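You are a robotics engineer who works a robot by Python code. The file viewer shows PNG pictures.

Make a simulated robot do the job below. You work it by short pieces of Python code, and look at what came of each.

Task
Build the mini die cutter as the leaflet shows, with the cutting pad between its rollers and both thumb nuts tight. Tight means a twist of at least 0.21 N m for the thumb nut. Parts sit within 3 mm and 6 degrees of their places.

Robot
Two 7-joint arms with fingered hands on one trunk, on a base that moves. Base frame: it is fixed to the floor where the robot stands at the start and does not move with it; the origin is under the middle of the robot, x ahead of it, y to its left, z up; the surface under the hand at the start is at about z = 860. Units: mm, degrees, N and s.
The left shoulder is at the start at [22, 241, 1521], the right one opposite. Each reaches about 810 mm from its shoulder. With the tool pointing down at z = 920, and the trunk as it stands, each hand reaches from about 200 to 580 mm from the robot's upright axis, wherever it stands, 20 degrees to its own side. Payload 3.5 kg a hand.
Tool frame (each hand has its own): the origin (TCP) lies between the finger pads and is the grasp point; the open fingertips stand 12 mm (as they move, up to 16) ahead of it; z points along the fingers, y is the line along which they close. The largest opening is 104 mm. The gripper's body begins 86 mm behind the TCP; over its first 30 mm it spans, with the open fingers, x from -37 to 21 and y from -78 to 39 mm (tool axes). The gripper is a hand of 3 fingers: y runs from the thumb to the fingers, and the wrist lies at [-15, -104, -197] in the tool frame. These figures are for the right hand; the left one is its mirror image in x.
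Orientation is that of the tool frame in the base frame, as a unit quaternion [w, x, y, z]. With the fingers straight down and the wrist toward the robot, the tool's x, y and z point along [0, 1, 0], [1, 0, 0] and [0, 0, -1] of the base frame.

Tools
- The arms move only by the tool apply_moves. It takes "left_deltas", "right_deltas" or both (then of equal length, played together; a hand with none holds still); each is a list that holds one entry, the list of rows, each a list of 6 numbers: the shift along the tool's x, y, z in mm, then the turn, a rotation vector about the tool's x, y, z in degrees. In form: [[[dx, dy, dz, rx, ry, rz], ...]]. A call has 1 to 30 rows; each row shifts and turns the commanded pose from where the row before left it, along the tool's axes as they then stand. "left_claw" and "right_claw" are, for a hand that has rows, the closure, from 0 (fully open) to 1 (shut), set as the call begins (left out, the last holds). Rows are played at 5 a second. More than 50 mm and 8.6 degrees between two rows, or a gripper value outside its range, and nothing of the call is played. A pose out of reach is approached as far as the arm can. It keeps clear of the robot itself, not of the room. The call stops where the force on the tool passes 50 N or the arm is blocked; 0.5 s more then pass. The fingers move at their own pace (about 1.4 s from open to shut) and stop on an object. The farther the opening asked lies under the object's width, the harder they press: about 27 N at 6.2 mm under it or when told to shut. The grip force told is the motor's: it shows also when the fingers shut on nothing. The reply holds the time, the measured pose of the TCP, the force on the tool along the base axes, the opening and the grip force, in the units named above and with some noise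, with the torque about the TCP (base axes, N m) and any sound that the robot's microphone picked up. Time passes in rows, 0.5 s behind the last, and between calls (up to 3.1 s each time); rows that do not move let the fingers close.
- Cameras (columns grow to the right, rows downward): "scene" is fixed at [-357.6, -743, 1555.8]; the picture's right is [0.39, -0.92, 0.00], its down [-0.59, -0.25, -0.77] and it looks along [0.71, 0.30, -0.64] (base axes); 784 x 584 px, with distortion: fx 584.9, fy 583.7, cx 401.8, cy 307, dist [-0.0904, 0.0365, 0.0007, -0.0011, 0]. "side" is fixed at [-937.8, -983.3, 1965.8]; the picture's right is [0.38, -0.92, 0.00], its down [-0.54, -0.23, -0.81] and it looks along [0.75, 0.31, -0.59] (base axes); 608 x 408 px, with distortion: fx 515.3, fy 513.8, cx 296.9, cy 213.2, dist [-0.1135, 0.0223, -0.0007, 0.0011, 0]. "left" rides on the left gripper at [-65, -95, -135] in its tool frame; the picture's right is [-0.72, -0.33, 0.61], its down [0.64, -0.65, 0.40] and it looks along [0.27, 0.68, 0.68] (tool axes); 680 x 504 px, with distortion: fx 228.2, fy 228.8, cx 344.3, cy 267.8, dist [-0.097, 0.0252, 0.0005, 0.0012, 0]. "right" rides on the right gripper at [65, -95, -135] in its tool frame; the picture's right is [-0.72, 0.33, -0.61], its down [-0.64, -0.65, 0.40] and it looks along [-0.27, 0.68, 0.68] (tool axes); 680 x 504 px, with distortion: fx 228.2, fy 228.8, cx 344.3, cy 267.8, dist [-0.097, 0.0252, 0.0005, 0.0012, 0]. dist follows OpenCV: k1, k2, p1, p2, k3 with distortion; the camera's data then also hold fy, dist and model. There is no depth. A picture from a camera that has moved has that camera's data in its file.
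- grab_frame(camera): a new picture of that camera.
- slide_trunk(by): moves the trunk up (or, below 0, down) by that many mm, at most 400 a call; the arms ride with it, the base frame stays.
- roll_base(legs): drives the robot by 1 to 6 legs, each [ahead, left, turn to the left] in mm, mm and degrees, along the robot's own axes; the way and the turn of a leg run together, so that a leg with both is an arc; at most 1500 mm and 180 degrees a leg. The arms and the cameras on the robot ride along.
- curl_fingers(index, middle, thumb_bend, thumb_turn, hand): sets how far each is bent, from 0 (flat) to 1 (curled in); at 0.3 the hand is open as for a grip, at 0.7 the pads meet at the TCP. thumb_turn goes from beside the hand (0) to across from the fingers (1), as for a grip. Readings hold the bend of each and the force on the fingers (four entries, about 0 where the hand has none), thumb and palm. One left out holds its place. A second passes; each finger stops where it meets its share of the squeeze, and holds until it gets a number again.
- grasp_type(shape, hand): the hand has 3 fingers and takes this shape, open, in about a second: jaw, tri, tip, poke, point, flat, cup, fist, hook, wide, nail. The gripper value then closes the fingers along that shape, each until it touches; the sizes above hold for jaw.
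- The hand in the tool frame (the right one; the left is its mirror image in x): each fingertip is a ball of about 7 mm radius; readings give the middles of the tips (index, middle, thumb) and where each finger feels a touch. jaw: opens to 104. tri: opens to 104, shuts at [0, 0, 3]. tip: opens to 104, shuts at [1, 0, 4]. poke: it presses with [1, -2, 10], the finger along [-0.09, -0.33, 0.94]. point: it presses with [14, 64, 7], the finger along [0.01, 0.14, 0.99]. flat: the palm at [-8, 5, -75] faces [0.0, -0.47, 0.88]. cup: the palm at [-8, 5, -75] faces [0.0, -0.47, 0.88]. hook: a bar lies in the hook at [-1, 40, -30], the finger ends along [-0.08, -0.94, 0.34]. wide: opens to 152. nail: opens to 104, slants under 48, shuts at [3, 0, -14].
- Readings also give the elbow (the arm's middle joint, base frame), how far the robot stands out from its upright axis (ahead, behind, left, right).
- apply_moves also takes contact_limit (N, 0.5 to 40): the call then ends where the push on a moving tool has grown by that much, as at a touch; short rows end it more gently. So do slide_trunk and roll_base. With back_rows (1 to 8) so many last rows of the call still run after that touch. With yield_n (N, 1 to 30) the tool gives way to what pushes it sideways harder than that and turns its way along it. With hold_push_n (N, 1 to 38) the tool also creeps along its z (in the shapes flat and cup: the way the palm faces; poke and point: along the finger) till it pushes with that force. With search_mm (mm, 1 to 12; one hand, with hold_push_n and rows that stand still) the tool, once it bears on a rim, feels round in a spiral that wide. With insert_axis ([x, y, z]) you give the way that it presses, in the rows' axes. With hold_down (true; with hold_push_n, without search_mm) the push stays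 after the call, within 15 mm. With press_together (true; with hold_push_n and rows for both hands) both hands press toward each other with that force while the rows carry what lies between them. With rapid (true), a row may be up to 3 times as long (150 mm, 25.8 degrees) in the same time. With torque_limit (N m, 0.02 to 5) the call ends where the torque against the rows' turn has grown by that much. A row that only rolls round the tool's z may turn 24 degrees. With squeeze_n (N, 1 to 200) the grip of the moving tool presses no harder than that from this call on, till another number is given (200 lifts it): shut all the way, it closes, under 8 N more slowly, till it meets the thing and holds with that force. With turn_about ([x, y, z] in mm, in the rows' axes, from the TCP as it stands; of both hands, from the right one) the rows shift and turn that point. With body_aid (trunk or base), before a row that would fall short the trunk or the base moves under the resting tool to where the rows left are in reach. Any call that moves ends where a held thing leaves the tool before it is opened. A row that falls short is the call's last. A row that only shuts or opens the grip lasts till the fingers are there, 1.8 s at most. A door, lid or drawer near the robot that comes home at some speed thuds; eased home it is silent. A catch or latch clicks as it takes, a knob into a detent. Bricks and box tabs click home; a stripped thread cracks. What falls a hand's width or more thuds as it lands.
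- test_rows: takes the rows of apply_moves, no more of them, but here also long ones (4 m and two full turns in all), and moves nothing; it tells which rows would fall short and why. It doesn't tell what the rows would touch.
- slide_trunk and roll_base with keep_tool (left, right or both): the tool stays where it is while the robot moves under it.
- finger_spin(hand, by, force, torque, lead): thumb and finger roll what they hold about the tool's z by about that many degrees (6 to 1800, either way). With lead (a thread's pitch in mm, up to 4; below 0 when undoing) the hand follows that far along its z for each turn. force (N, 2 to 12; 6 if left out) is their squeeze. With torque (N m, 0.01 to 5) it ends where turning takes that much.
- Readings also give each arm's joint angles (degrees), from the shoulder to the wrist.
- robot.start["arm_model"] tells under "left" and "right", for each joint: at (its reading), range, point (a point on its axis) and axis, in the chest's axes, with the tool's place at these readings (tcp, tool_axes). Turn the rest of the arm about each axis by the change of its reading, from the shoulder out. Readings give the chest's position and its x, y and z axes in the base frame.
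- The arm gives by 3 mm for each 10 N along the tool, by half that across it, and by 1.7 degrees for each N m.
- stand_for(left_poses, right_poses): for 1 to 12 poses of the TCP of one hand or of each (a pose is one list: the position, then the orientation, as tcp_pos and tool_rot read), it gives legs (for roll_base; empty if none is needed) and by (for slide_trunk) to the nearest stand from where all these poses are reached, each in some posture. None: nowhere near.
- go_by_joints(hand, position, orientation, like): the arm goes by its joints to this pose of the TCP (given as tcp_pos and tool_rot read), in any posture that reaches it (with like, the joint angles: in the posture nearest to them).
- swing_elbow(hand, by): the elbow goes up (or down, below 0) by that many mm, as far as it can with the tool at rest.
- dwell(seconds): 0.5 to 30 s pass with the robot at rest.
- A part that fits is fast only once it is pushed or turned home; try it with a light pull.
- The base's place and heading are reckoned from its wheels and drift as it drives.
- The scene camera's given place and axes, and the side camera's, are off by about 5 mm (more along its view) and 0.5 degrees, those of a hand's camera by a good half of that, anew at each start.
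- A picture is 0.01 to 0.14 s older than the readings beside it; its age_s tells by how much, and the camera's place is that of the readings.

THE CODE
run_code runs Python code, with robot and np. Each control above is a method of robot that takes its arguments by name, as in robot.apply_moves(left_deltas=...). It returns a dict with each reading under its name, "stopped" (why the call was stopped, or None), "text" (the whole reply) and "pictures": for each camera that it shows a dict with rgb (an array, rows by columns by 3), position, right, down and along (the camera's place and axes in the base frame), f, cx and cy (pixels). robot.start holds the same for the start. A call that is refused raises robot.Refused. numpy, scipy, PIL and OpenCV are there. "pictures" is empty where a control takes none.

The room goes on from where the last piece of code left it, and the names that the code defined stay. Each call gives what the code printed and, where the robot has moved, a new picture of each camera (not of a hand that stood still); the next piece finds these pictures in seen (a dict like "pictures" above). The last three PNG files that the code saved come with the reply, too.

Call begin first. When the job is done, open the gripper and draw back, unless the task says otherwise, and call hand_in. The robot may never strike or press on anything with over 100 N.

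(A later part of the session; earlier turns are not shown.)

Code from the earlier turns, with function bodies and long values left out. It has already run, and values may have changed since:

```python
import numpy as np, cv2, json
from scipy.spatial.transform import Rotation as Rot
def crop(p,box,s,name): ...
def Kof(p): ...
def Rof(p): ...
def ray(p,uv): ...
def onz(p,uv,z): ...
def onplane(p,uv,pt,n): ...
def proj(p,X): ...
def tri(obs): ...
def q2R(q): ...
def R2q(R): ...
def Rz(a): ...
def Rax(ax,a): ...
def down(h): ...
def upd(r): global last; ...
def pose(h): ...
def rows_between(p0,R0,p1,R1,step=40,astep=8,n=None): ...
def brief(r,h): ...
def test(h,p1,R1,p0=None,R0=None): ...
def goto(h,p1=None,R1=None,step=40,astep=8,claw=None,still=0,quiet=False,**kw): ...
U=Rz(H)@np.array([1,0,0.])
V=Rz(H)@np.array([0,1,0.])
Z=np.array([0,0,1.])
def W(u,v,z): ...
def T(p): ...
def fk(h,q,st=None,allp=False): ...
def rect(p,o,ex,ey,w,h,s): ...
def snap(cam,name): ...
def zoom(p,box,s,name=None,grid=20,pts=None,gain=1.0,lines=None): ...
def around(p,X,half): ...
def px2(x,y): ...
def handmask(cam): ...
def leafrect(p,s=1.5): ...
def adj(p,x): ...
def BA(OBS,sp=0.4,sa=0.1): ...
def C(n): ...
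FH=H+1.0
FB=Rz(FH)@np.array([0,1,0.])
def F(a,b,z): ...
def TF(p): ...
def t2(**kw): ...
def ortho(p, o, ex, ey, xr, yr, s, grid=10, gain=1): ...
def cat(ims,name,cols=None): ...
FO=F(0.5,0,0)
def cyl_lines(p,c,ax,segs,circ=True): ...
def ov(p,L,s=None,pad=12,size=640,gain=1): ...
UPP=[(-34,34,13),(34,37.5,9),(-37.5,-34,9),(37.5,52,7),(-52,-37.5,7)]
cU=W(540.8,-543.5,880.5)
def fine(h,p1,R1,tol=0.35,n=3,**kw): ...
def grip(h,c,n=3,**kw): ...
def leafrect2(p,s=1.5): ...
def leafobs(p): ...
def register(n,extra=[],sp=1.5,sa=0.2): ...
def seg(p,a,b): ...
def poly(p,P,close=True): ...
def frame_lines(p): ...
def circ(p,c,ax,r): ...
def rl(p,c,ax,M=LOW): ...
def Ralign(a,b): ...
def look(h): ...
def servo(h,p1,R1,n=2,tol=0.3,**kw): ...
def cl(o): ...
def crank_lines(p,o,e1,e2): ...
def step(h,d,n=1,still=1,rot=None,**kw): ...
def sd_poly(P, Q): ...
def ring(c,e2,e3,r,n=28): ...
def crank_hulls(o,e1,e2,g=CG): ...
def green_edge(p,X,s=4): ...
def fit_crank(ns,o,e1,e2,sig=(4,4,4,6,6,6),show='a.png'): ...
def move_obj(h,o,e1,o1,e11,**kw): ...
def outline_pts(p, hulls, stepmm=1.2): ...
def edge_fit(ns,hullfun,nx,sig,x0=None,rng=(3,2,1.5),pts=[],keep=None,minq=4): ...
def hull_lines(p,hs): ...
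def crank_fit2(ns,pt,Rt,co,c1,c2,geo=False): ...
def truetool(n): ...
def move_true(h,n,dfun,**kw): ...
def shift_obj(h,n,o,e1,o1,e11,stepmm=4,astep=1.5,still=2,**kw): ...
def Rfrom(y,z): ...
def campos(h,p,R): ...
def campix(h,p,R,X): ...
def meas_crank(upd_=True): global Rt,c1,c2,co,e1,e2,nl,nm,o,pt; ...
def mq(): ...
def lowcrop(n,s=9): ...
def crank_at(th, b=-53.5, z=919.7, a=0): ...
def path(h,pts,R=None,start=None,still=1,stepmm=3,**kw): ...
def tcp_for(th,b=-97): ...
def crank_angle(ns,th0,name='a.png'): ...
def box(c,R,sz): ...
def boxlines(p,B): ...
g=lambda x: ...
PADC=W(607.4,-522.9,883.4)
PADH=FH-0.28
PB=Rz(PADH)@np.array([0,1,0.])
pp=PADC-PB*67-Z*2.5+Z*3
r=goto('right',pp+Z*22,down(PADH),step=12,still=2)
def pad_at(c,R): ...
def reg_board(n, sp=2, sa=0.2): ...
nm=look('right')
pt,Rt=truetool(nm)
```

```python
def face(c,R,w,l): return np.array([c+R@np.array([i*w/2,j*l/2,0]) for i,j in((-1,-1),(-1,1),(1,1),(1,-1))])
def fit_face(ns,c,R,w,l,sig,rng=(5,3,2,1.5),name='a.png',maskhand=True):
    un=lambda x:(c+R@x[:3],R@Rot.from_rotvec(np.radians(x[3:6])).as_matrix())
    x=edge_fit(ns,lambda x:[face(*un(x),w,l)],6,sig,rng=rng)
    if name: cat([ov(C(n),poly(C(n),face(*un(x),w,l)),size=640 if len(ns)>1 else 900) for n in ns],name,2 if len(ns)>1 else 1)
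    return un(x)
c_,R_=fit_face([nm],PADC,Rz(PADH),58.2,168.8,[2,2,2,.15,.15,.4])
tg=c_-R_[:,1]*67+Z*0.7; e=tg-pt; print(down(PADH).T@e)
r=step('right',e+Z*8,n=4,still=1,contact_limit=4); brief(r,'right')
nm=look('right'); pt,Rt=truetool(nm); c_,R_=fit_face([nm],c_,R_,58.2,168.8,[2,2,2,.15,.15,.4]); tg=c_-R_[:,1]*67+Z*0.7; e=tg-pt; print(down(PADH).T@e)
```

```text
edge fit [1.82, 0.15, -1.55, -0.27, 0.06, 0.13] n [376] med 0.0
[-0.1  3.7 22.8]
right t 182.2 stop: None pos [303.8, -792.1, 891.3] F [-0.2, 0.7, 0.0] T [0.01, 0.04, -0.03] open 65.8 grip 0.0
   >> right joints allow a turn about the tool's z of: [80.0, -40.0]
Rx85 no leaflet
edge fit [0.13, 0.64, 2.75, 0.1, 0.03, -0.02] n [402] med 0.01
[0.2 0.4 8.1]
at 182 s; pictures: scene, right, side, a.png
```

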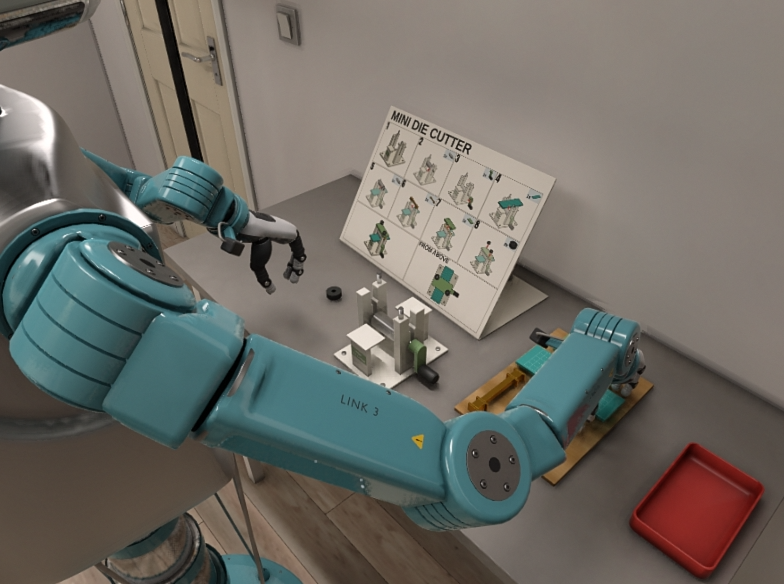

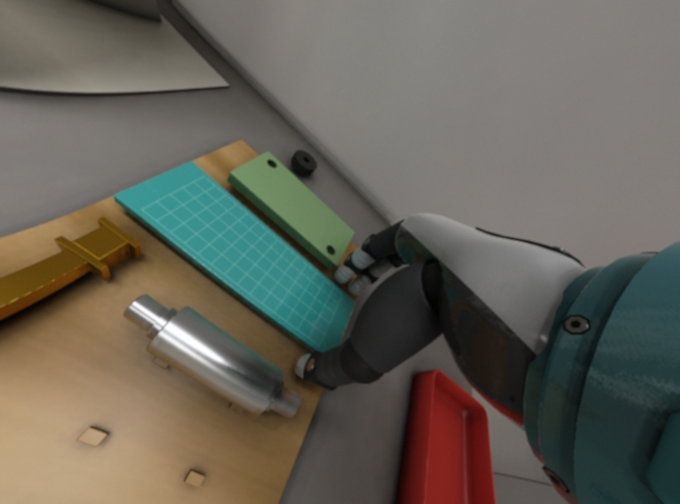

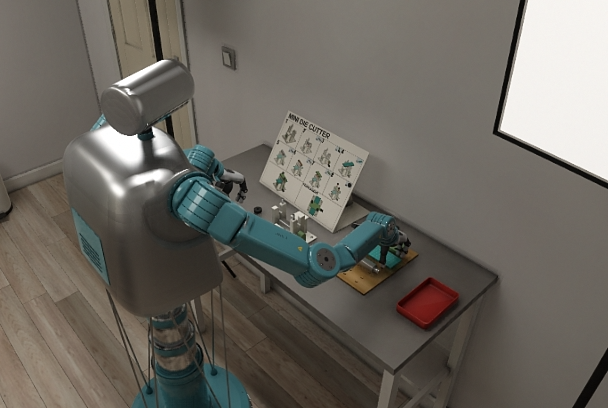

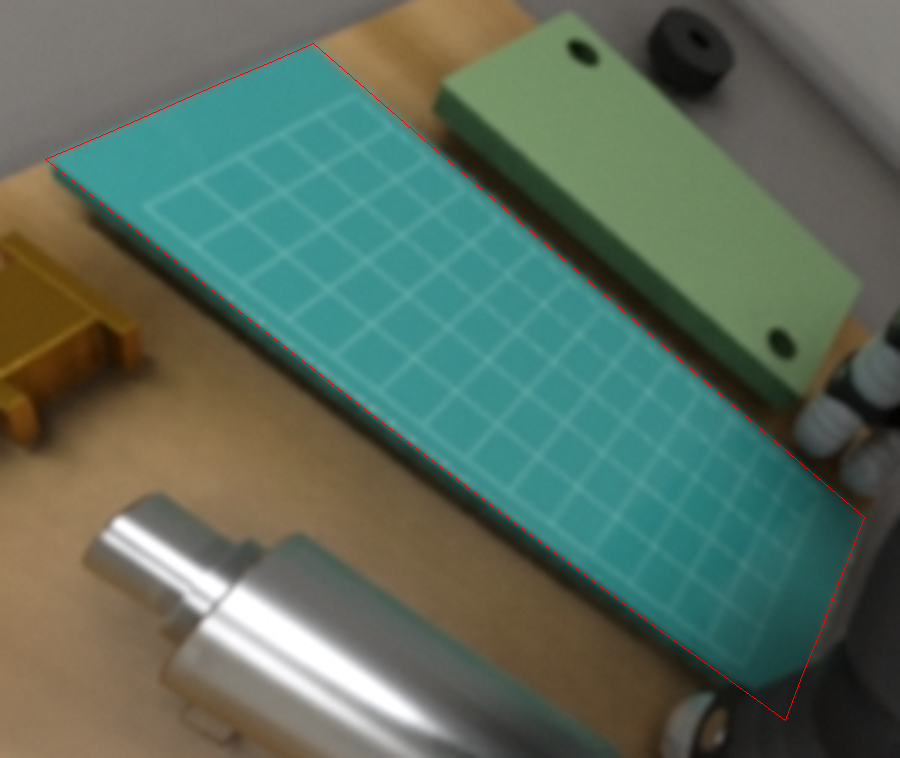

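```python
r=step('right',e,n=4,still=1,contact_limit=4); brief(r,'right')
nm=look('right'); pt,Rt=truetool(nm); c_,R_=fit_face([nm],c_,R_,58.2,168.8,[2,2,2,.15,.15,.4]); tg=c_-R_[:,1]*67+Z*0.7; e=tg-pt; print(down(PADH).T@e)
if abs(e[2])<1.0 and not r['stopped']:
    r=grip('right',1.0,n=3,squeeze_n=22)
    nm=look('right'); pt,Rt=truetool(nm); c_,R_=fit_face([nm],c_,R_,58.2,168.8,[2,2,2,1,1,1]); pci=Rt.T@(c_-pt); pRi=Rt.T@R_; print(pci,np.round(pRi,3).tolist())
```

```text
right t 183.6 stop: None pos [304.4, -793.1, 884.4] F [0.7, 0.6, -1.0] T [0.0, -0.01, 0.02] open 65.8 grip 0.0
   >> right joints allow a turn about the tool's z of: [80.0, -40.0]
Rx86 no leaflet
edge fit [0.92, 0.26, -1.63, 0.0, 0.05, 0.23] n [416] med 0.01
[ 0.5 -0.2  0.3]
right t 185.1 stop: None pos [304.4, -792.9, 884.2] F [0.0, 0.9, 0.2] T [0.0, 0.02, 0.02] open 50.0 grip 22.0
   >> left_mean force: [0.14, 0.15, 0.43]
   >> right_mean force: [0.05, -0.19, -0.09]
   >> right_touch: [[5.4, 28.8, 4.6], [-11.6, 28.6, 3.8], [0.2, -28.5, 3.7]]
   >> right joints allow a turn about the tool's z of: [80.0, -40.0]
   tips [[6.3, 31.7, 4.7], [-11.2, 34.0, 4.1], [0.5, -34.5, 2.8]] ff [12.6, 7.2, 0.0, 0.0, 20.0, 0.0]
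Rx87 no leaflet
edge fit [-1.28, -0.64, 0.41, 0.24, -0.05, -0.07] n [408] med 0.02
[66.8 -1.5  0.5] [[0.001, 1.0, -0.002], [1.0, -0.001, 0.001], [0.001, -0.002, -1.0]]
at 185 s; pictures: scene, right, side, a.png
```

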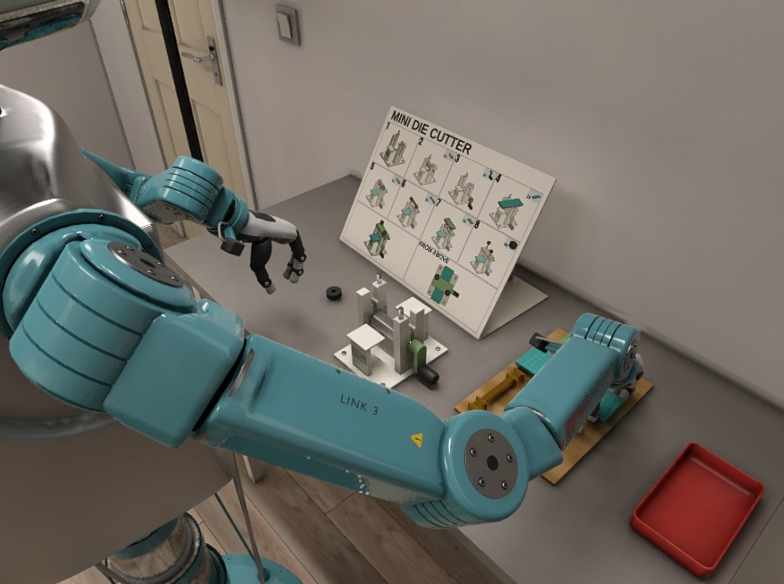

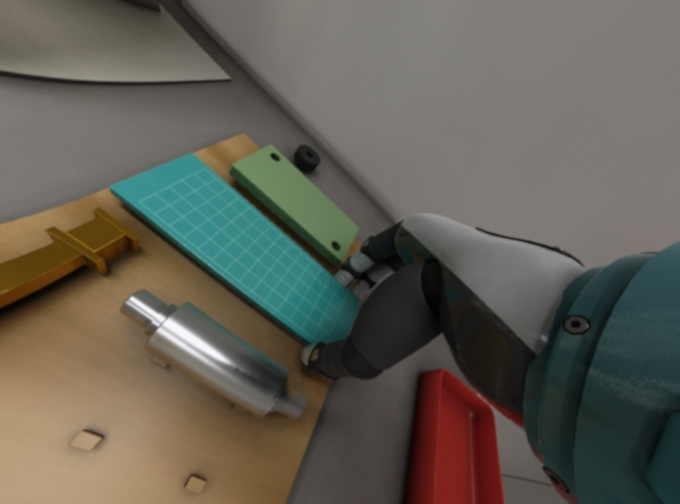

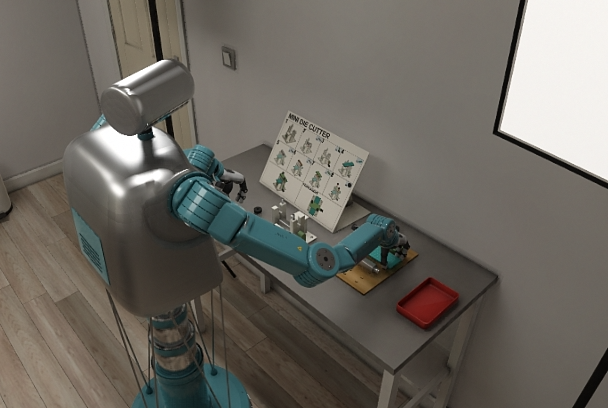

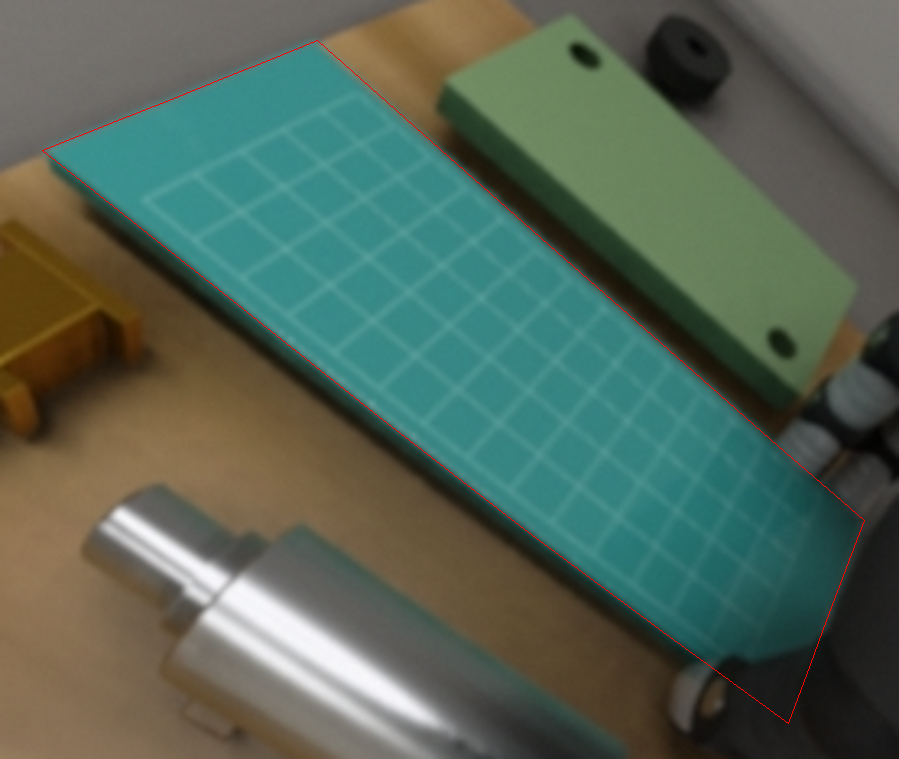

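```python
def meas_pad(extra=[],rng=(8,5,3,2,1.5)):
    global nm,pt,Rt,pci,pRi,c_,R_
    nm=look('right'); pt,Rt=truetool(nm); c_,R_=fit_face([nm]+extra,pt+Rt@pci,Rt@pRi,58.2,168.8,[2,2,8,5,3,2],rng=rng); pci=Rt.T@(c_-pt); pRi=Rt.T@R_
    print('inhand',pci,np.round(pRi,3).tolist()); print('frame',TF(c_),'long',np.round(TF(FO+R_[:,1]),3).tolist(),'normal',np.round(TF(FO+R_[:,2]),3).tolist())
r=step('right',Z*6,n=3,still=1); brief(r,'right'); meas_pad()
r=step('right',Z*14,n=4,still=1); brief(r,'right'); meas_pad(); print(r['right_fingertips'])
```

```text
right t 186.1 stop: None pos [304.7, -793.5, 890.1] F [0.4, 0.0, -0.4] T [-0.03, 0.0, 0.0] open 50.3 grip 22.4
   >> right_touch: [[6.0, 29.8, 3.9], [-10.6, 28.4, 3.0], [0.0, -28.4, 2.5]]
   >> right joints allow a turn about the tool's z of: [80.0, -40.0]
Rx88 no leaflet
edge fit [0.26, 0.32, -3.94, -3.62, -0.34, -0.36] n [400] med 0.03
inhand [67.1 -1.3  4.4] [[-0.005, 0.998, 0.061], [1.0, 0.006, -0.004], [-0.005, 0.061, -0.998]]
frame [ 151.6 -251.7  886. ] long [0.009, 0.998, -0.062] normal [-0.007, 0.063, 0.998]
right t 187.2 stop: None pos [305.2, -792.2, 903.7] F [0.5, 0.0, -1.1] T [-0.05, 0.01, -0.01] open 49.8 grip 22.1
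   >> right_touch: [[5.3, 29.2, 4.1], [-10.2, 29.2, 4.3], [-0.8, -28.8, 2.7]]
   >> right joints allow a turn about the tool's z of: [80.0, -40.0]
Rx89 no leaflet
edge fit [-0.22, -0.31, -2.26, -1.64, 0.21, 0.19] n [380] med 0.22
inhand [66.6 -1.5  6.6] [[-0.002, 0.996, 0.09], [1.0, 0.002, -0.001], [-0.001, 0.089, -0.996]]
frame [ 150.3 -251.1  897.3] long [0.005, 0.996, -0.092] normal [-0.002, 0.092, 0.996]
[[5.0, 32.4, 4.4], [-11.2, 34.0, 4.1], [0.5, -34.5, 2.8]]
at 187 s; pictures: scene, right, side, a.png
```

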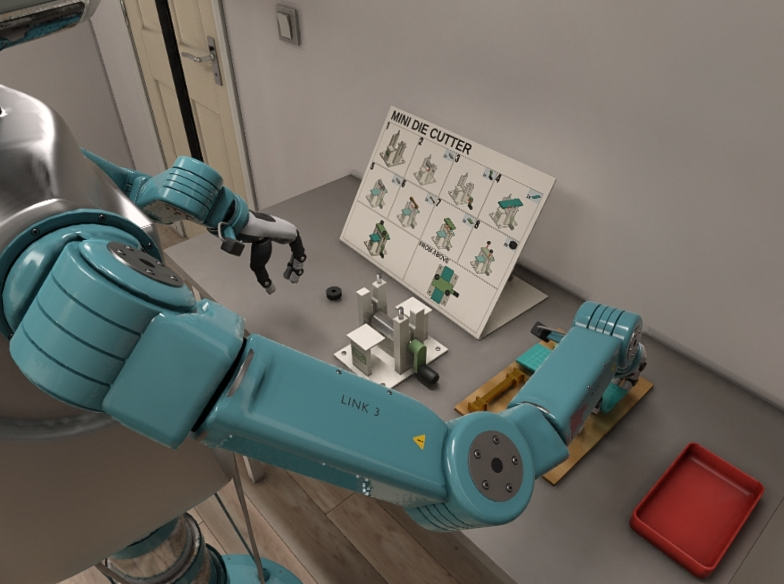

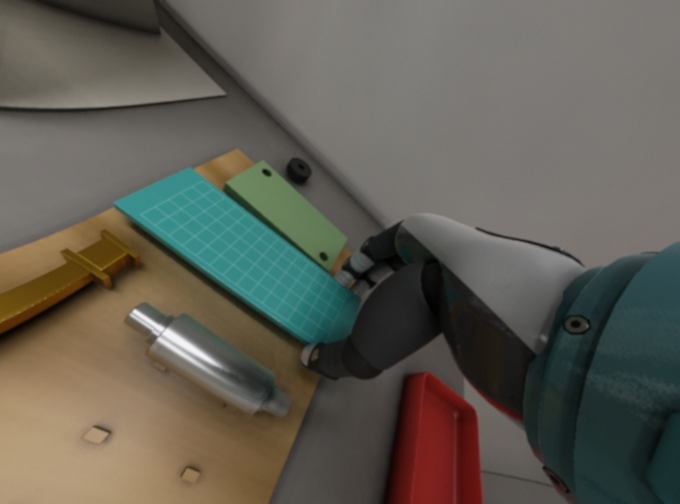

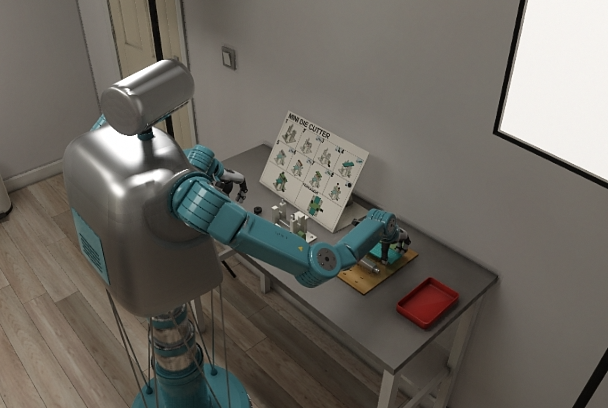

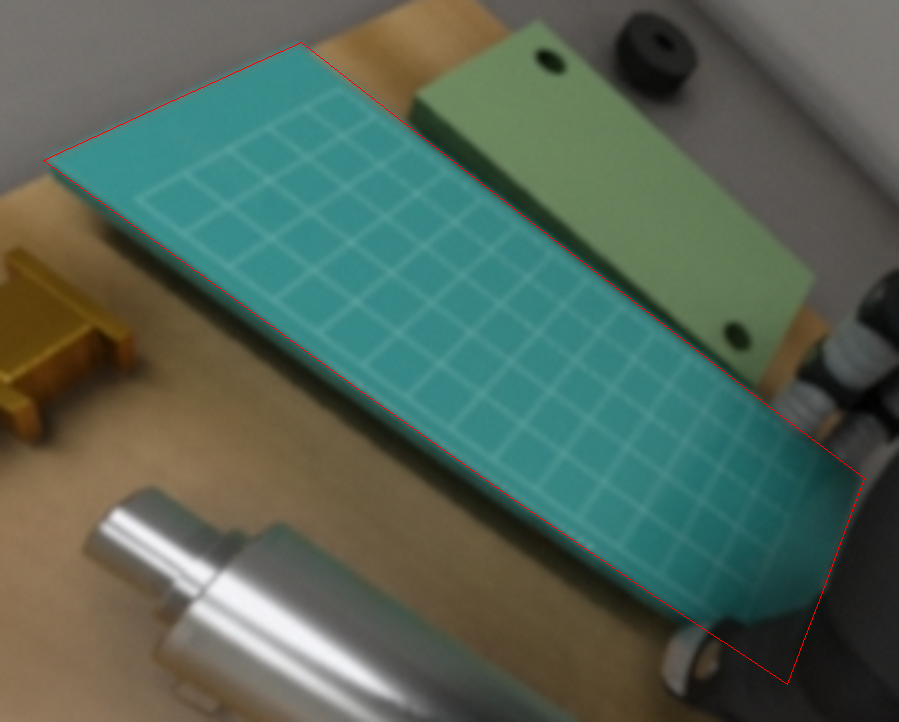

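```python
p,R=pose('right')
r=goto('right',p+Z*60-U*10,R,step=15)
r=goto('right',W(570,-530,1040),down(FH+10),step=20)
r=goto('right',W(545,-480,1040),down(FH+90),step=20,astep=6)
RP=Rz(FH+90)   # pad frame in place: long axis toward the robot
def pad_tool(z):
    R=RP@pRi.T; return F(0,0,z)-R@pci,R
meas_pad()
r=goto('right',*pad_tool(1035),step=20,astep=3,still=1); print(r['right_joint angles'])
meas_pad()
```

```text
right t 188.6 stop: None pos [293.8, -788.1, 964.3] F [0.3, 0.0, -0.4] T [-0.04, 0.01, -0.03] open 49.8 grip 21.8
   >> right_touch: [[6.3, 29.2, 4.4], [-10.8, 29.1, 4.4], [-0.3, -29.7, 2.7]]
   >> right joints allow a turn about the tool's z of: [100.0, -60.0]
   err [-2.3 -0.1  0.6] ang [0. 0. 0.]
right t 190.2 stop: None pos [294.7, -720.6, 1039.2] F [-0.6, 0.6, -1.0] T [-0.06, 0.05, 0.02] open 49.8 grip 21.8
   >> right_touch: [[5.4, 28.3, 3.9], [-10.0, 28.7, 3.8], [0.3, -28.9, 2.9]]
   >> right joints allow a turn about the tool's z of: [80.0, -80.0]
   err [ 2.1  0.6 -0.8] ang [-0.2  0.1 -0.4]
right t 193.5 stop: None pos [290.3, -665.2, 1041.3] F [-1.4, -0.2, -0.4] T [0.0, -0.03, -0.01] open 49.1 grip 22.1
   >> right_touch: [[5.8, 28.8, 3.8], [-11.1, 29.1, 4.4], [-0.4, -28.9, 3.1]]
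   >> right joints allow a turn about the tool's z of: [230.0, -30.0]
   err [-0.8  0.2  1.3] ang [ 0.2 -0.2  0.2]
Rx90 4 rms 0.18 shift(frame axes) [-0.23, 0.19, 0.1] rot [0.05, 0.03, 0.0]
edge fit [0.39, 0.92, -1.79, -1.1, 0.6, -0.04] n [377] med 0.02
inhand [67.4 -1.1  8.5] [[-0.004, 0.994, 0.109], [1.0, 0.003, 0.01], [0.01, 0.108, -0.994]]
frame [  17.6 -210.9 1032.3] long [-0.994, -0.002, -0.11] normal [-0.111, 0.005, 0.994]
right t 196.3 stop: None pos [358.8, -468.1, 1034.5] F [0.1, -0.2, -0.3] T [-0.01, -0.08, -0.02] open 49.1 grip 21.8
   >> right_touch: [[6.3, 29.7, 3.9], [-11.9, 29.3, 4.4], [0.7, -29.2, 3.0]]
   >> right joints allow a turn about the tool's z of: [180.0, -20.0]
   err [ 0.2 -1.4 -1.6] ang [-0.1  0.1  0. ]
[67.4, 10.9, -48.6, 59.0, 82.6, -86.6, -52.8]
Rx91 8 rms 0.13 shift(frame axes) [0.62, 3.09, -0.28] rot [0.08, -0.05, -0.21]
edge fit [-0.79, -1.78, 0.22, -0.52, 0.71, 0.41] n [381] med 0.02
inhand [65.7 -1.9  8.1] [[0.002, 0.993, 0.118], [1.0, -0.005, 0.022], [0.023, 0.117, -0.993]]
frame [   1.6    0.2 1033.5] long [-1.0, -0.01, -0.009] normal [-0.009, 0.015, 1.0]
at 196 s; pictures: scene, right, side, a.png
```

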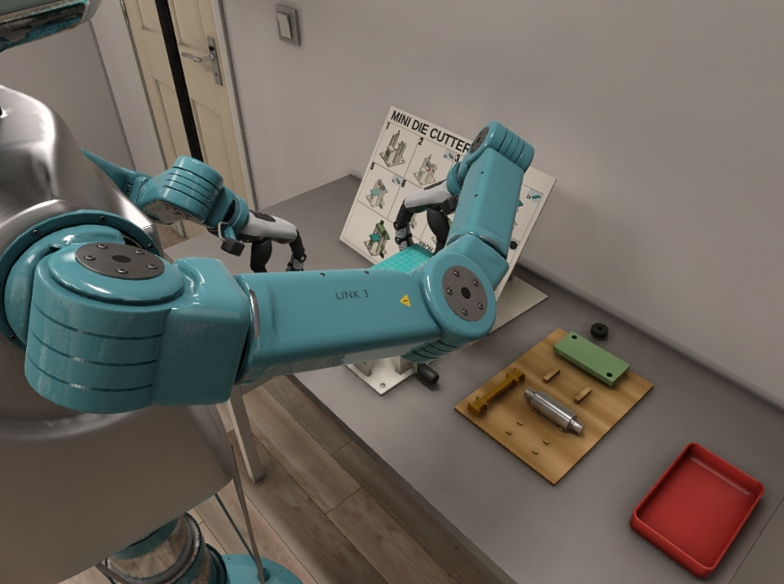

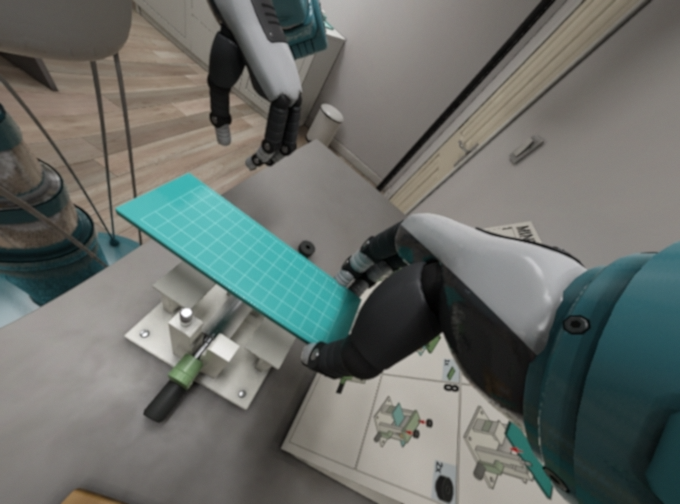

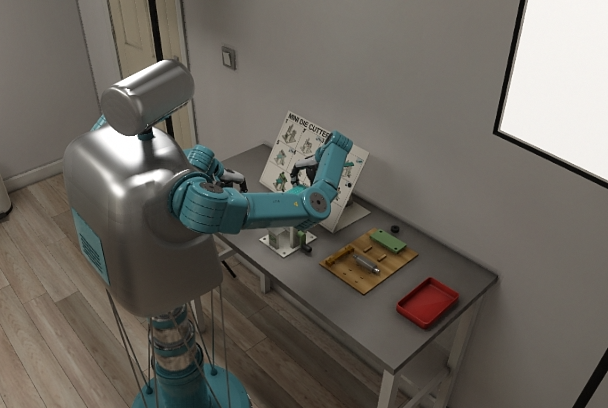

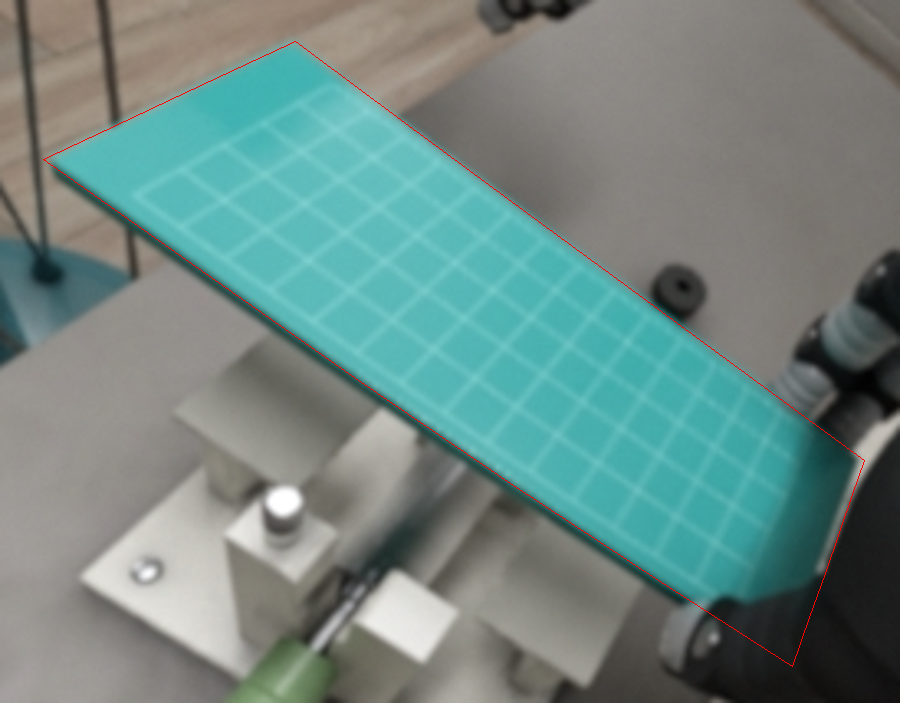

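```python
def shift_pose(h,n,c,R,c1,R1,stepmm=8,astep=1.5,still=2,**kw):
    pt,Rt=truetool(n); M=R1@R.T; p1=c1+M@(pt-c)
    rows=rows_between(pt,Rt,p1,M@Rt,stepmm,astep)+[[0.]*6]*still
    r=upd(robot.apply_moves(**{h+'_deltas':[rows]},**kw)); brief(r,h); return r
r=shift_pose('right',nm,c_,R_,F(0,0,947),RP,contact_limit=5); print(r['right_elbow'])
nl=look('left'); meas_pad([nl],rng=(4,3,2,1.5))
cat([ov(C(n),frame_lines(C(n))+poly(C(n),face(c_,R_,58.2,168.8))) for n in (nm,nl)],'a.png')
```

```text
right t 200.4 stop: None pos [355.8, -467.2, 947.4] F [1.2, -0.1, 0.1] T [0.02, -0.02, 0.01] open 48.8 grip 22.4
   >> left_mean force: [0.32, -0.27, -0.14]
   >> right_mean force: [0.0, 0.23, -0.79]
   >> right_touch: [[4.9, 30.6, 3.8], [-11.5, 28.9, 4.1], [0.9, -29.1, 2.1]]
   >> right joints allow a turn about the tool's z of: [170.0, -10.0]
[66.7, -580.3, 1151.3]
Lx92 45 rms 0.19 shift(frame axes) [0.37, -0.48, -0.9] rot [0.05, 0.19, 0.01]
Rx93 11 rms 0.12 shift(frame axes) [0.55, 2.67, -0.88] rot [0.01, -0.11, -0.02]
edge fit [2.47, 2.05, -1.77, -1.13, -0.68, -1.7] n [322, 216] med 0.23
inhand [67.5  0.5 10.1] [[-0.026, 0.99, 0.137], [1.0, 0.025, 0.011], [0.007, 0.137, -0.99]]
frame [ -1.7   3.  945.1] long [-0.999, 0.029, -0.017] normal [-0.018, -0.009, 1.0]
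at 200 s; pictures: scene, right, side, a.png
```

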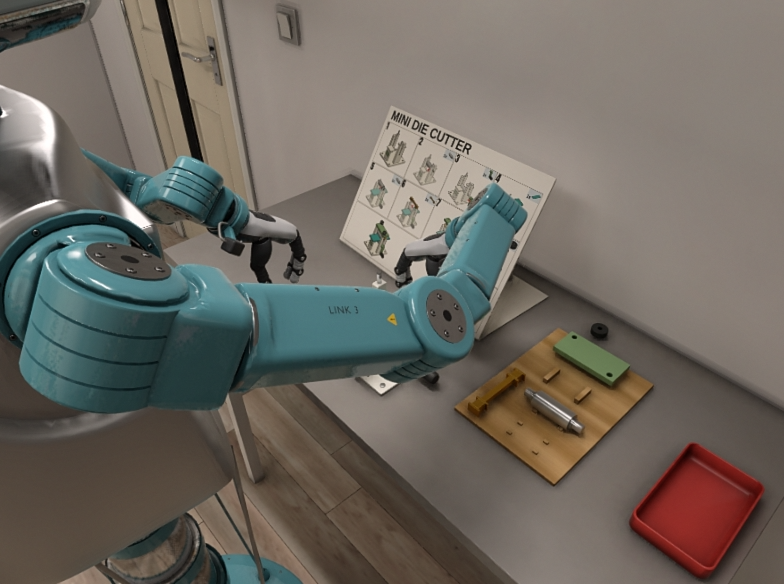

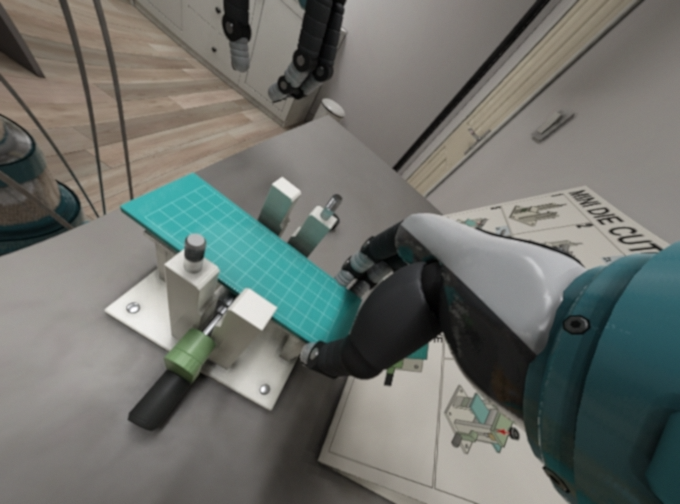

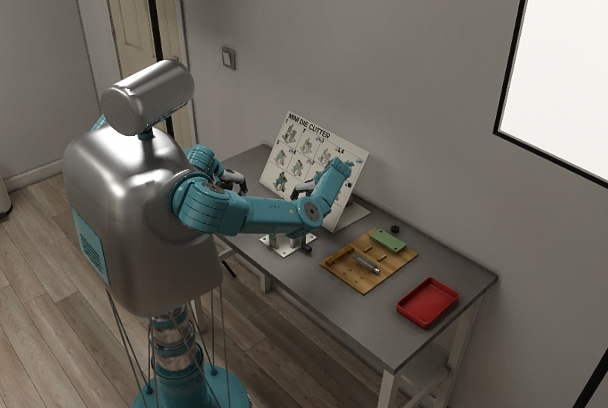

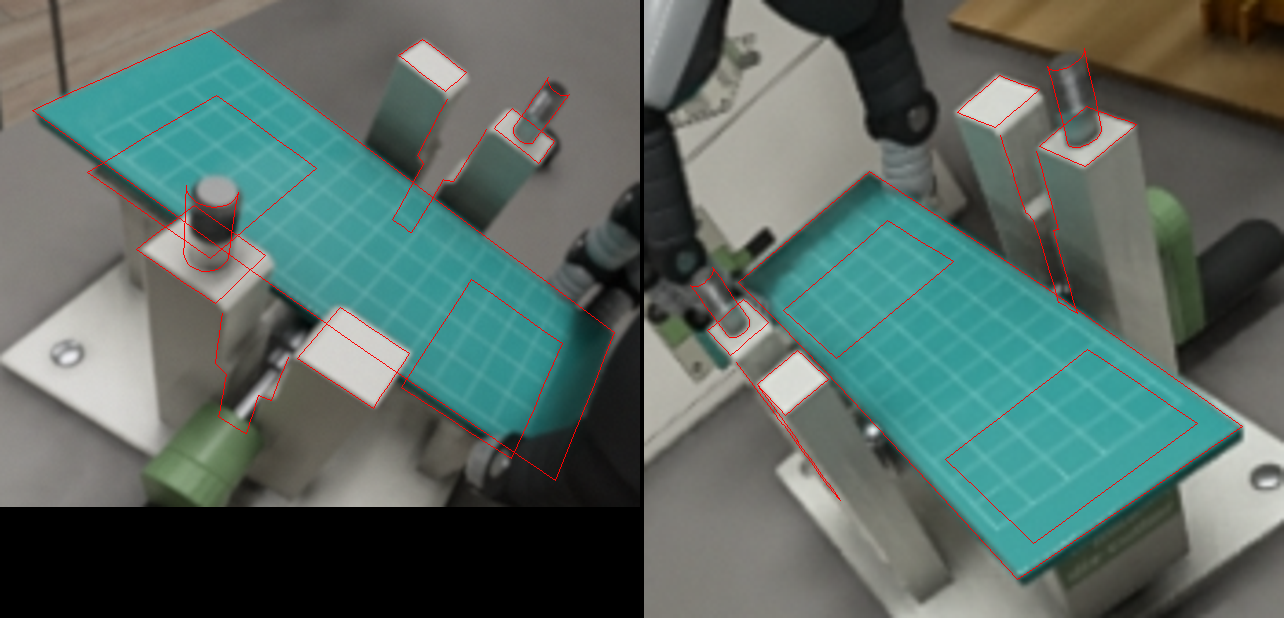

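```python
r=shift_pose('right',nm,c_,R_,F(0,0,941),RP,stepmm=2,astep=.6,contact_limit=4)
nl=look('left'); meas_pad([nl],rng=(4,3,2,1.5))
```

```text
right t 201.8 stop: None pos [357.6, -469.2, 941.8] F [-0.5, -0.8, -0.5] T [-0.02, -0.02, -0.01] open 48.2 grip 21.6
   >> left_mean force: [0.22, 0.03, -0.06]
   >> right_mean force: [0.32, -0.47, -0.48]
   >> right_touch: [[7.0, 28.9, 4.4], [-11.8, 29.4, 4.1], [0.4, -28.6, 2.3]]
   >> right joints allow a turn about the tool's z of: [170.0, -10.0]
Lx94 45 rms 0.08 shift(frame axes) [0.27, -0.84, -0.73] rot [0.01, 0.2, -0.01]
Rx95 11 rms 0.15 shift(frame axes) [1.55, 2.98, -1.02] rot [-0.03, -0.08, 0.04]
edge fit [-1.82, -0.05, 0.29, -0.03, 0.37, 1.53] n [342, 221] med 0.24
inhand [67.5 -1.3  9.8] [[-0.001, 0.99, 0.138], [1.0, -0.002, 0.017], [0.017, 0.137, -0.99]]
frame [ -0.6  -1.9 942. ] long [-1.0, -0.023, -0.001] normal [-0.002, 0.008, 1.0]
at 202 s; pictures: scene, right, side, a.png
```

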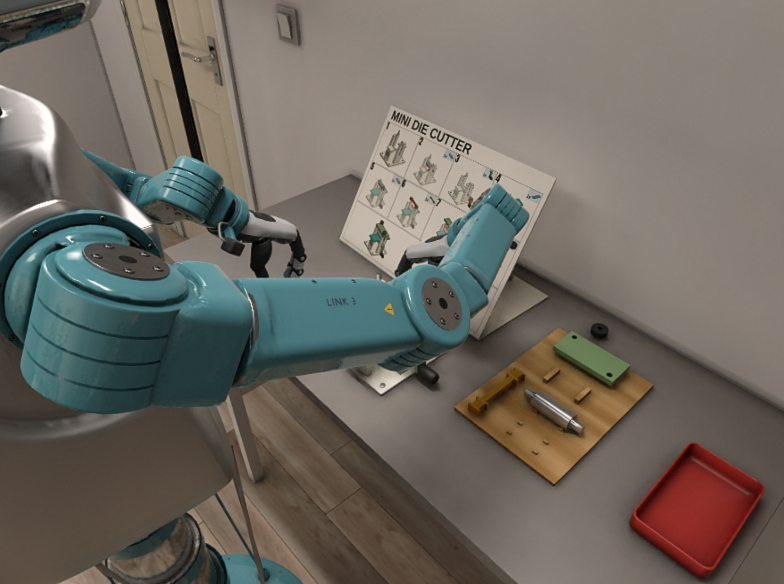

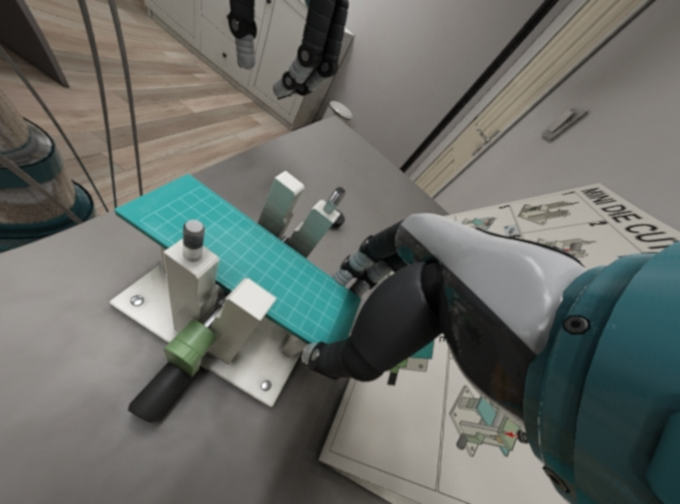

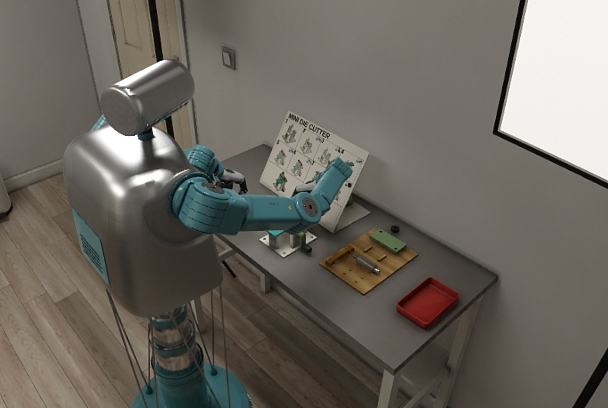

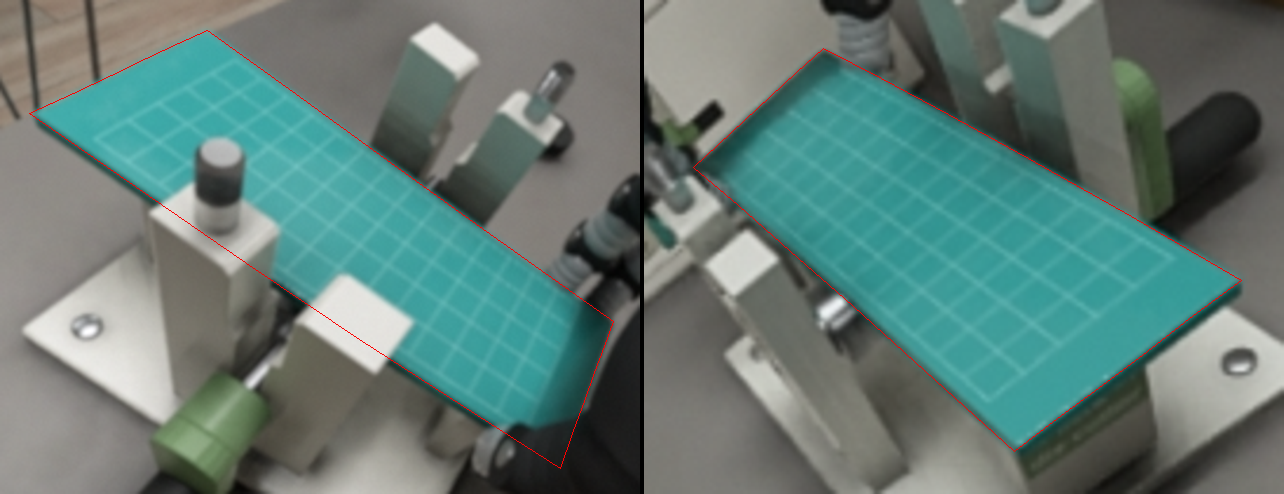

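```python
for i in range(2):
    r=upd(robot.dwell(seconds=1.7)); nl=look('left'); meas_pad([nl],rng=(4,3,2,1.5))
```

```text
Lx96 45 rms 0.08 shift(frame axes) [0.26, -0.79, -0.74] rot [0.01, 0.2, -0.01]
Rx97 11 rms 0.16 shift(frame axes) [1.56, 3.02, -1.04] rot [-0.02, -0.08, 0.05]
edge fit [0.0, 0.02, -0.01, -0.01, -0.01, -0.0] n [341, 222] med 0.25
inhand [67.5 -1.3  9.8] [[-0.001, 0.99, 0.138], [1.0, -0.002, 0.017], [0.017, 0.137, -0.99]]
frame [ -0.6  -1.8 941.9] long [-0.999, -0.023, -0.001] normal [-0.002, 0.008, 1.0]
Lx98 45 rms 0.08 shift(frame axes) [0.26, -0.82, -0.75] rot [0.01, 0.2, -0.01]
Rx99 11 rms 0.17 shift(frame axes) [1.54, 3.03, -1.05] rot [-0.02, -0.08, 0.04]
edge fit [0.75, -0.22, -0.69, -0.52, 0.02, -0.6] n [338, 222] med 0.23
inhand [67.2 -0.6 10.5] [[-0.011, 0.989, 0.147], [1.0, 0.008, 0.018], [0.016, 0.146, -0.988]]
frame [ -0.4  -1.  941.2] long [-1.0, -0.012, -0.01] normal [-0.011, 0.008, 0.999]
at 205 s; pictures: scene, side, a.png
```

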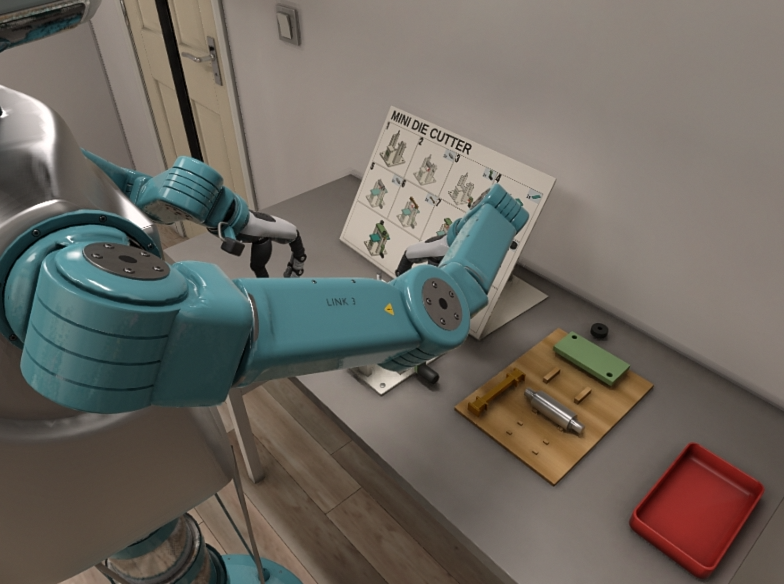

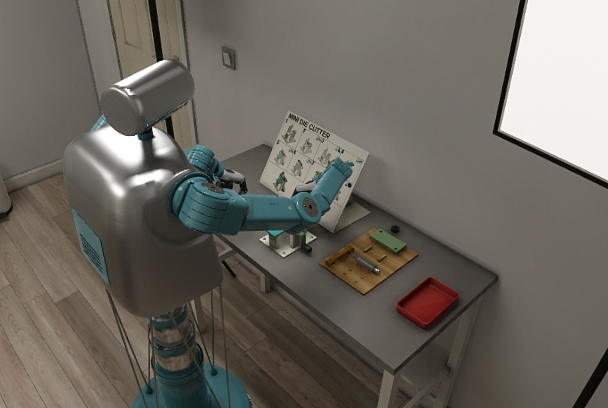

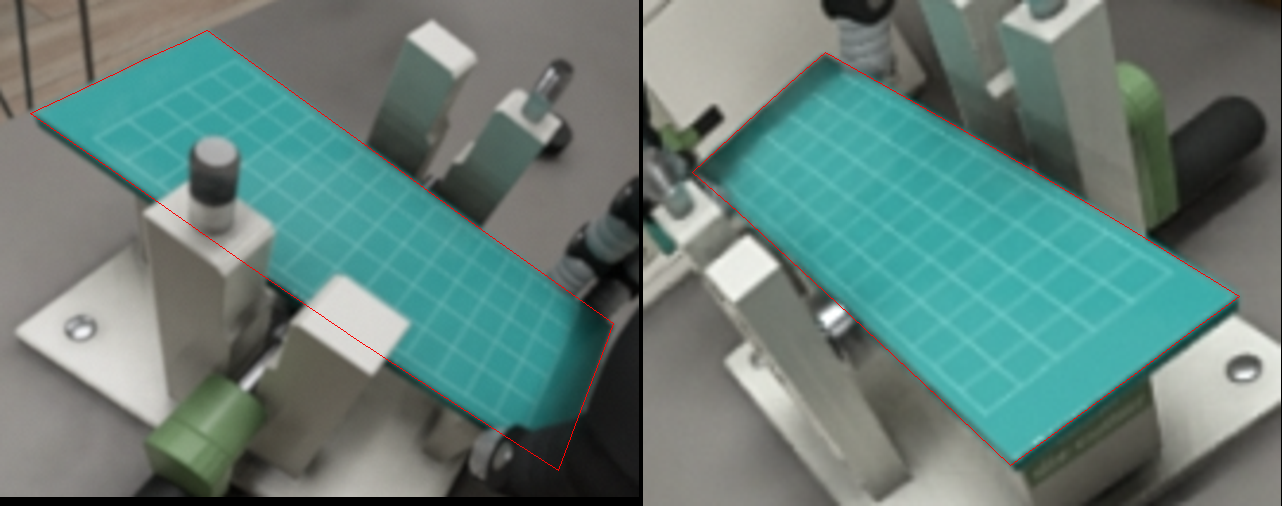

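```python
r=shift_pose('right',nm,c_,R_,F(0,0,936.5),Rax(FB,-0.3)@RP,stepmm=1,astep=.3,contact_limit=2.5)
nl=look('left'); meas_pad([nl],rng=(4,3,2,1.5))
```

```text
right t 206.9 stop: stopped in row 6 (right hand): the force on the tool changed by as much as was asked; the commanded pose now lies on the row's line, as far along as the tool got pos [357.7, -468.3, 940.5] F [-1.0, 0.1, 0.3] T [-0.04, -0.05, 0.0] open 48.1 grip 21.5
   >> right_touch: [[4.5, 28.7, 3.6], [-11.1, 28.9, 3.7], [-0.2, -28.0, 3.0]]
   >> right joints allow a turn about the tool's z of: [170.0, -10.0]
   >> stopped in row 6 (right hand): the force on the tool changed by as much as was asked; the commanded pose now lies on the row's line, as far along as the tool got
Lx100 46 rms 0.06 shift(frame axes) [0.25, -0.74, -0.74] rot [0.01, 0.2, -0.01]
Rx101 13 rms 0.11 shift(frame axes) [0.72, 3.02, -0.73] rot [-0.04, -0.1, -0.05]
edge fit [-0.1, -0.04, 0.42, 0.11, 0.29, 0.01] n [337, 209] med 0.24
inhand [67.2 -0.7 10.1] [[-0.011, 0.989, 0.145], [1.0, 0.008, 0.023], [0.021, 0.145, -0.989]]
frame [  0.1  -0.7 939.3] long [-1.0, -0.008, -0.004] normal [-0.005, 0.006, 0.999]
at 207 s; pictures: scene, side, a.png
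```

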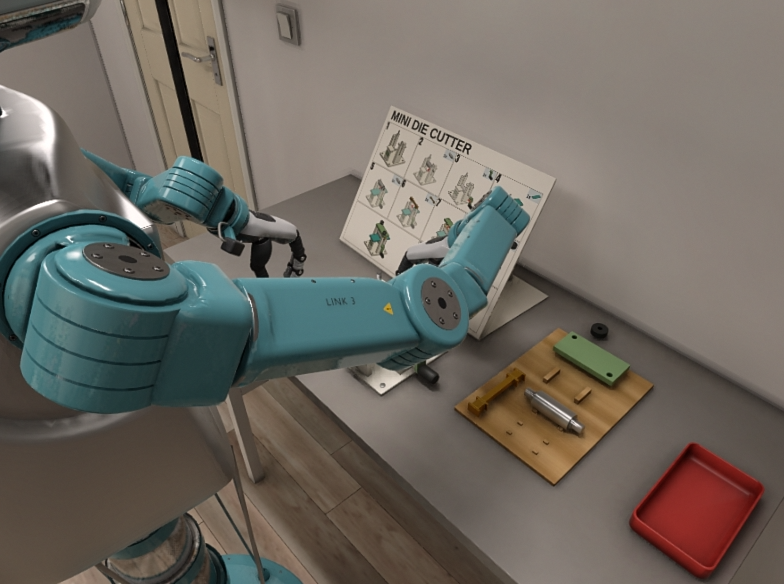

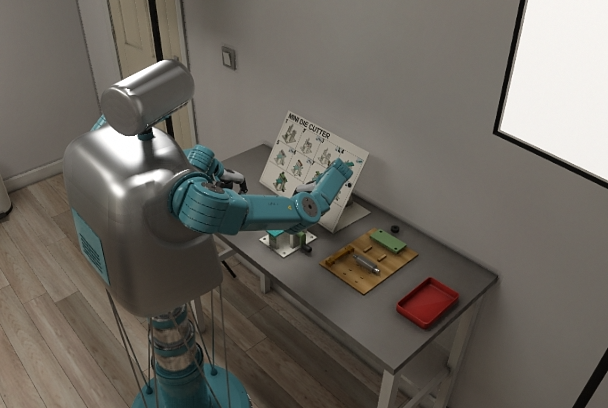

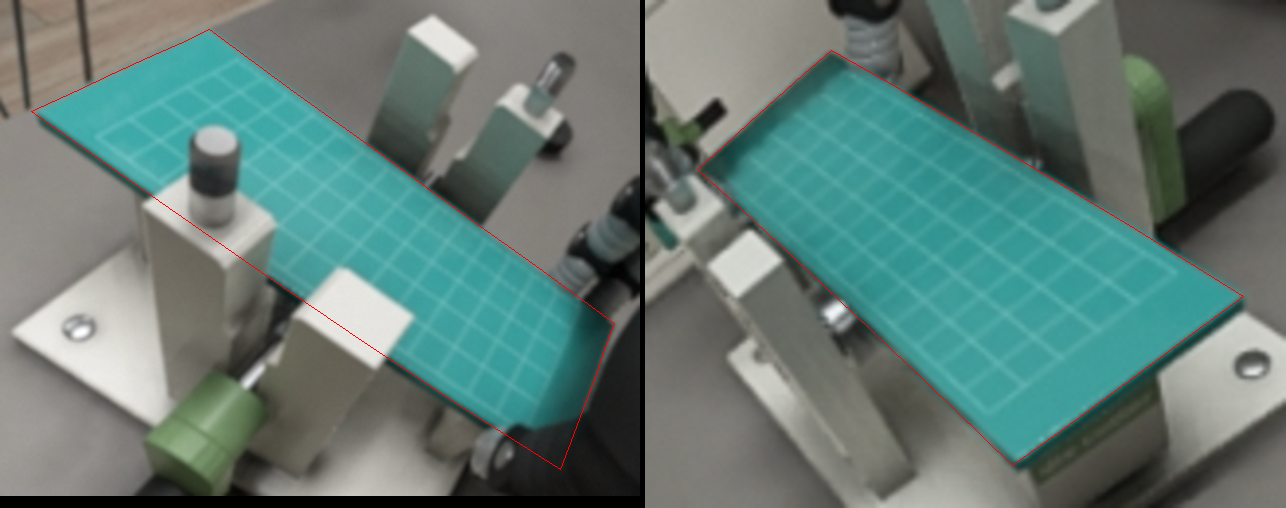

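```python
r=step('right',-Z*0.5,n=1,still=2,right_claw=1.0,squeeze_n=4); brief(r,'right')
r=grip('right',cl(72),n=3)
r=step('right',Z*30,n=6,still=1,contact_limit=4); brief(r,'right')
nm=look('right'); nl=look('left')
c_,R_=fit_face([nm,nl],F(0,0,938.5),RP,58.2,168.8,[3,3,2,1,1,2],rng=(4,3,2,1.5)); print(TF(c_),np.round(TF(FO+R_[:,1]),3).tolist())
```

```text
right t 207.9 stop: None pos [357.6, -468.4, 940.8] F [-0.9, -0.6, 0.4] T [-0.05, 0.01, 0.01] open 53.6 grip 4.7
   >> left_mean force: [0.28, 0.04, -0.22]
   >> right_mean force: [0.25, 0.43, 0.66]
   >> right_touch: [[5.5, 28.9, 3.7], [-11.2, 28.2, 3.7], [0.2, -29.3, 2.8]]
   >> right joints allow a turn about the tool's z of: [170.0, -10.0]
right t 209.5 stop: None pos [356.7, -468.5, 939.4] F [-0.2, 0.0, 0.0] T [0.04, 0.0, -0.02] open 74.4 grip 0.0
   >> left_mean force: [0.05, 0.22, -0.12]
   >> right_mean force: [0.02, -0.07, 0.57]
   >> right joints allow a turn about the tool's z of: [170.0, -10.0]
   tips [[5.6, 42.6, 4.5], [-10.6, 42.5, 3.8], [0.1, -43.9, 3.6]] ff [0.1, 0.0, 0.1, 0.0, 0.1, 0.0]
right t 211.1 stop: None pos [359.0, -469.1, 969.9] F [-0.8, -0.4, -0.2] T [-0.01, 0.02, 0.0] open 74.4 grip 0.0
   >> right joints allow a turn about the tool's z of: [170.0, -10.0]
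Rx102 11 rms 0.11 shift(frame axes) [0.19, 2.8, -0.98] rot [0.04, -0.1, -0.02]
Lx103 44 rms 0.07 shift(frame axes) [0.29, -0.62, -0.74] rot [0.03, 0.2, 0.01]
edge fit [-1.9, 0.12, 0.86, -0.19, 0.38, 1.05] n [320, 230] med 0.23
[ -0.1  -1.9 939.4] [-1.0, -0.018, -0.003]
at 211 s; pictures: scene, right, side, a.png
```

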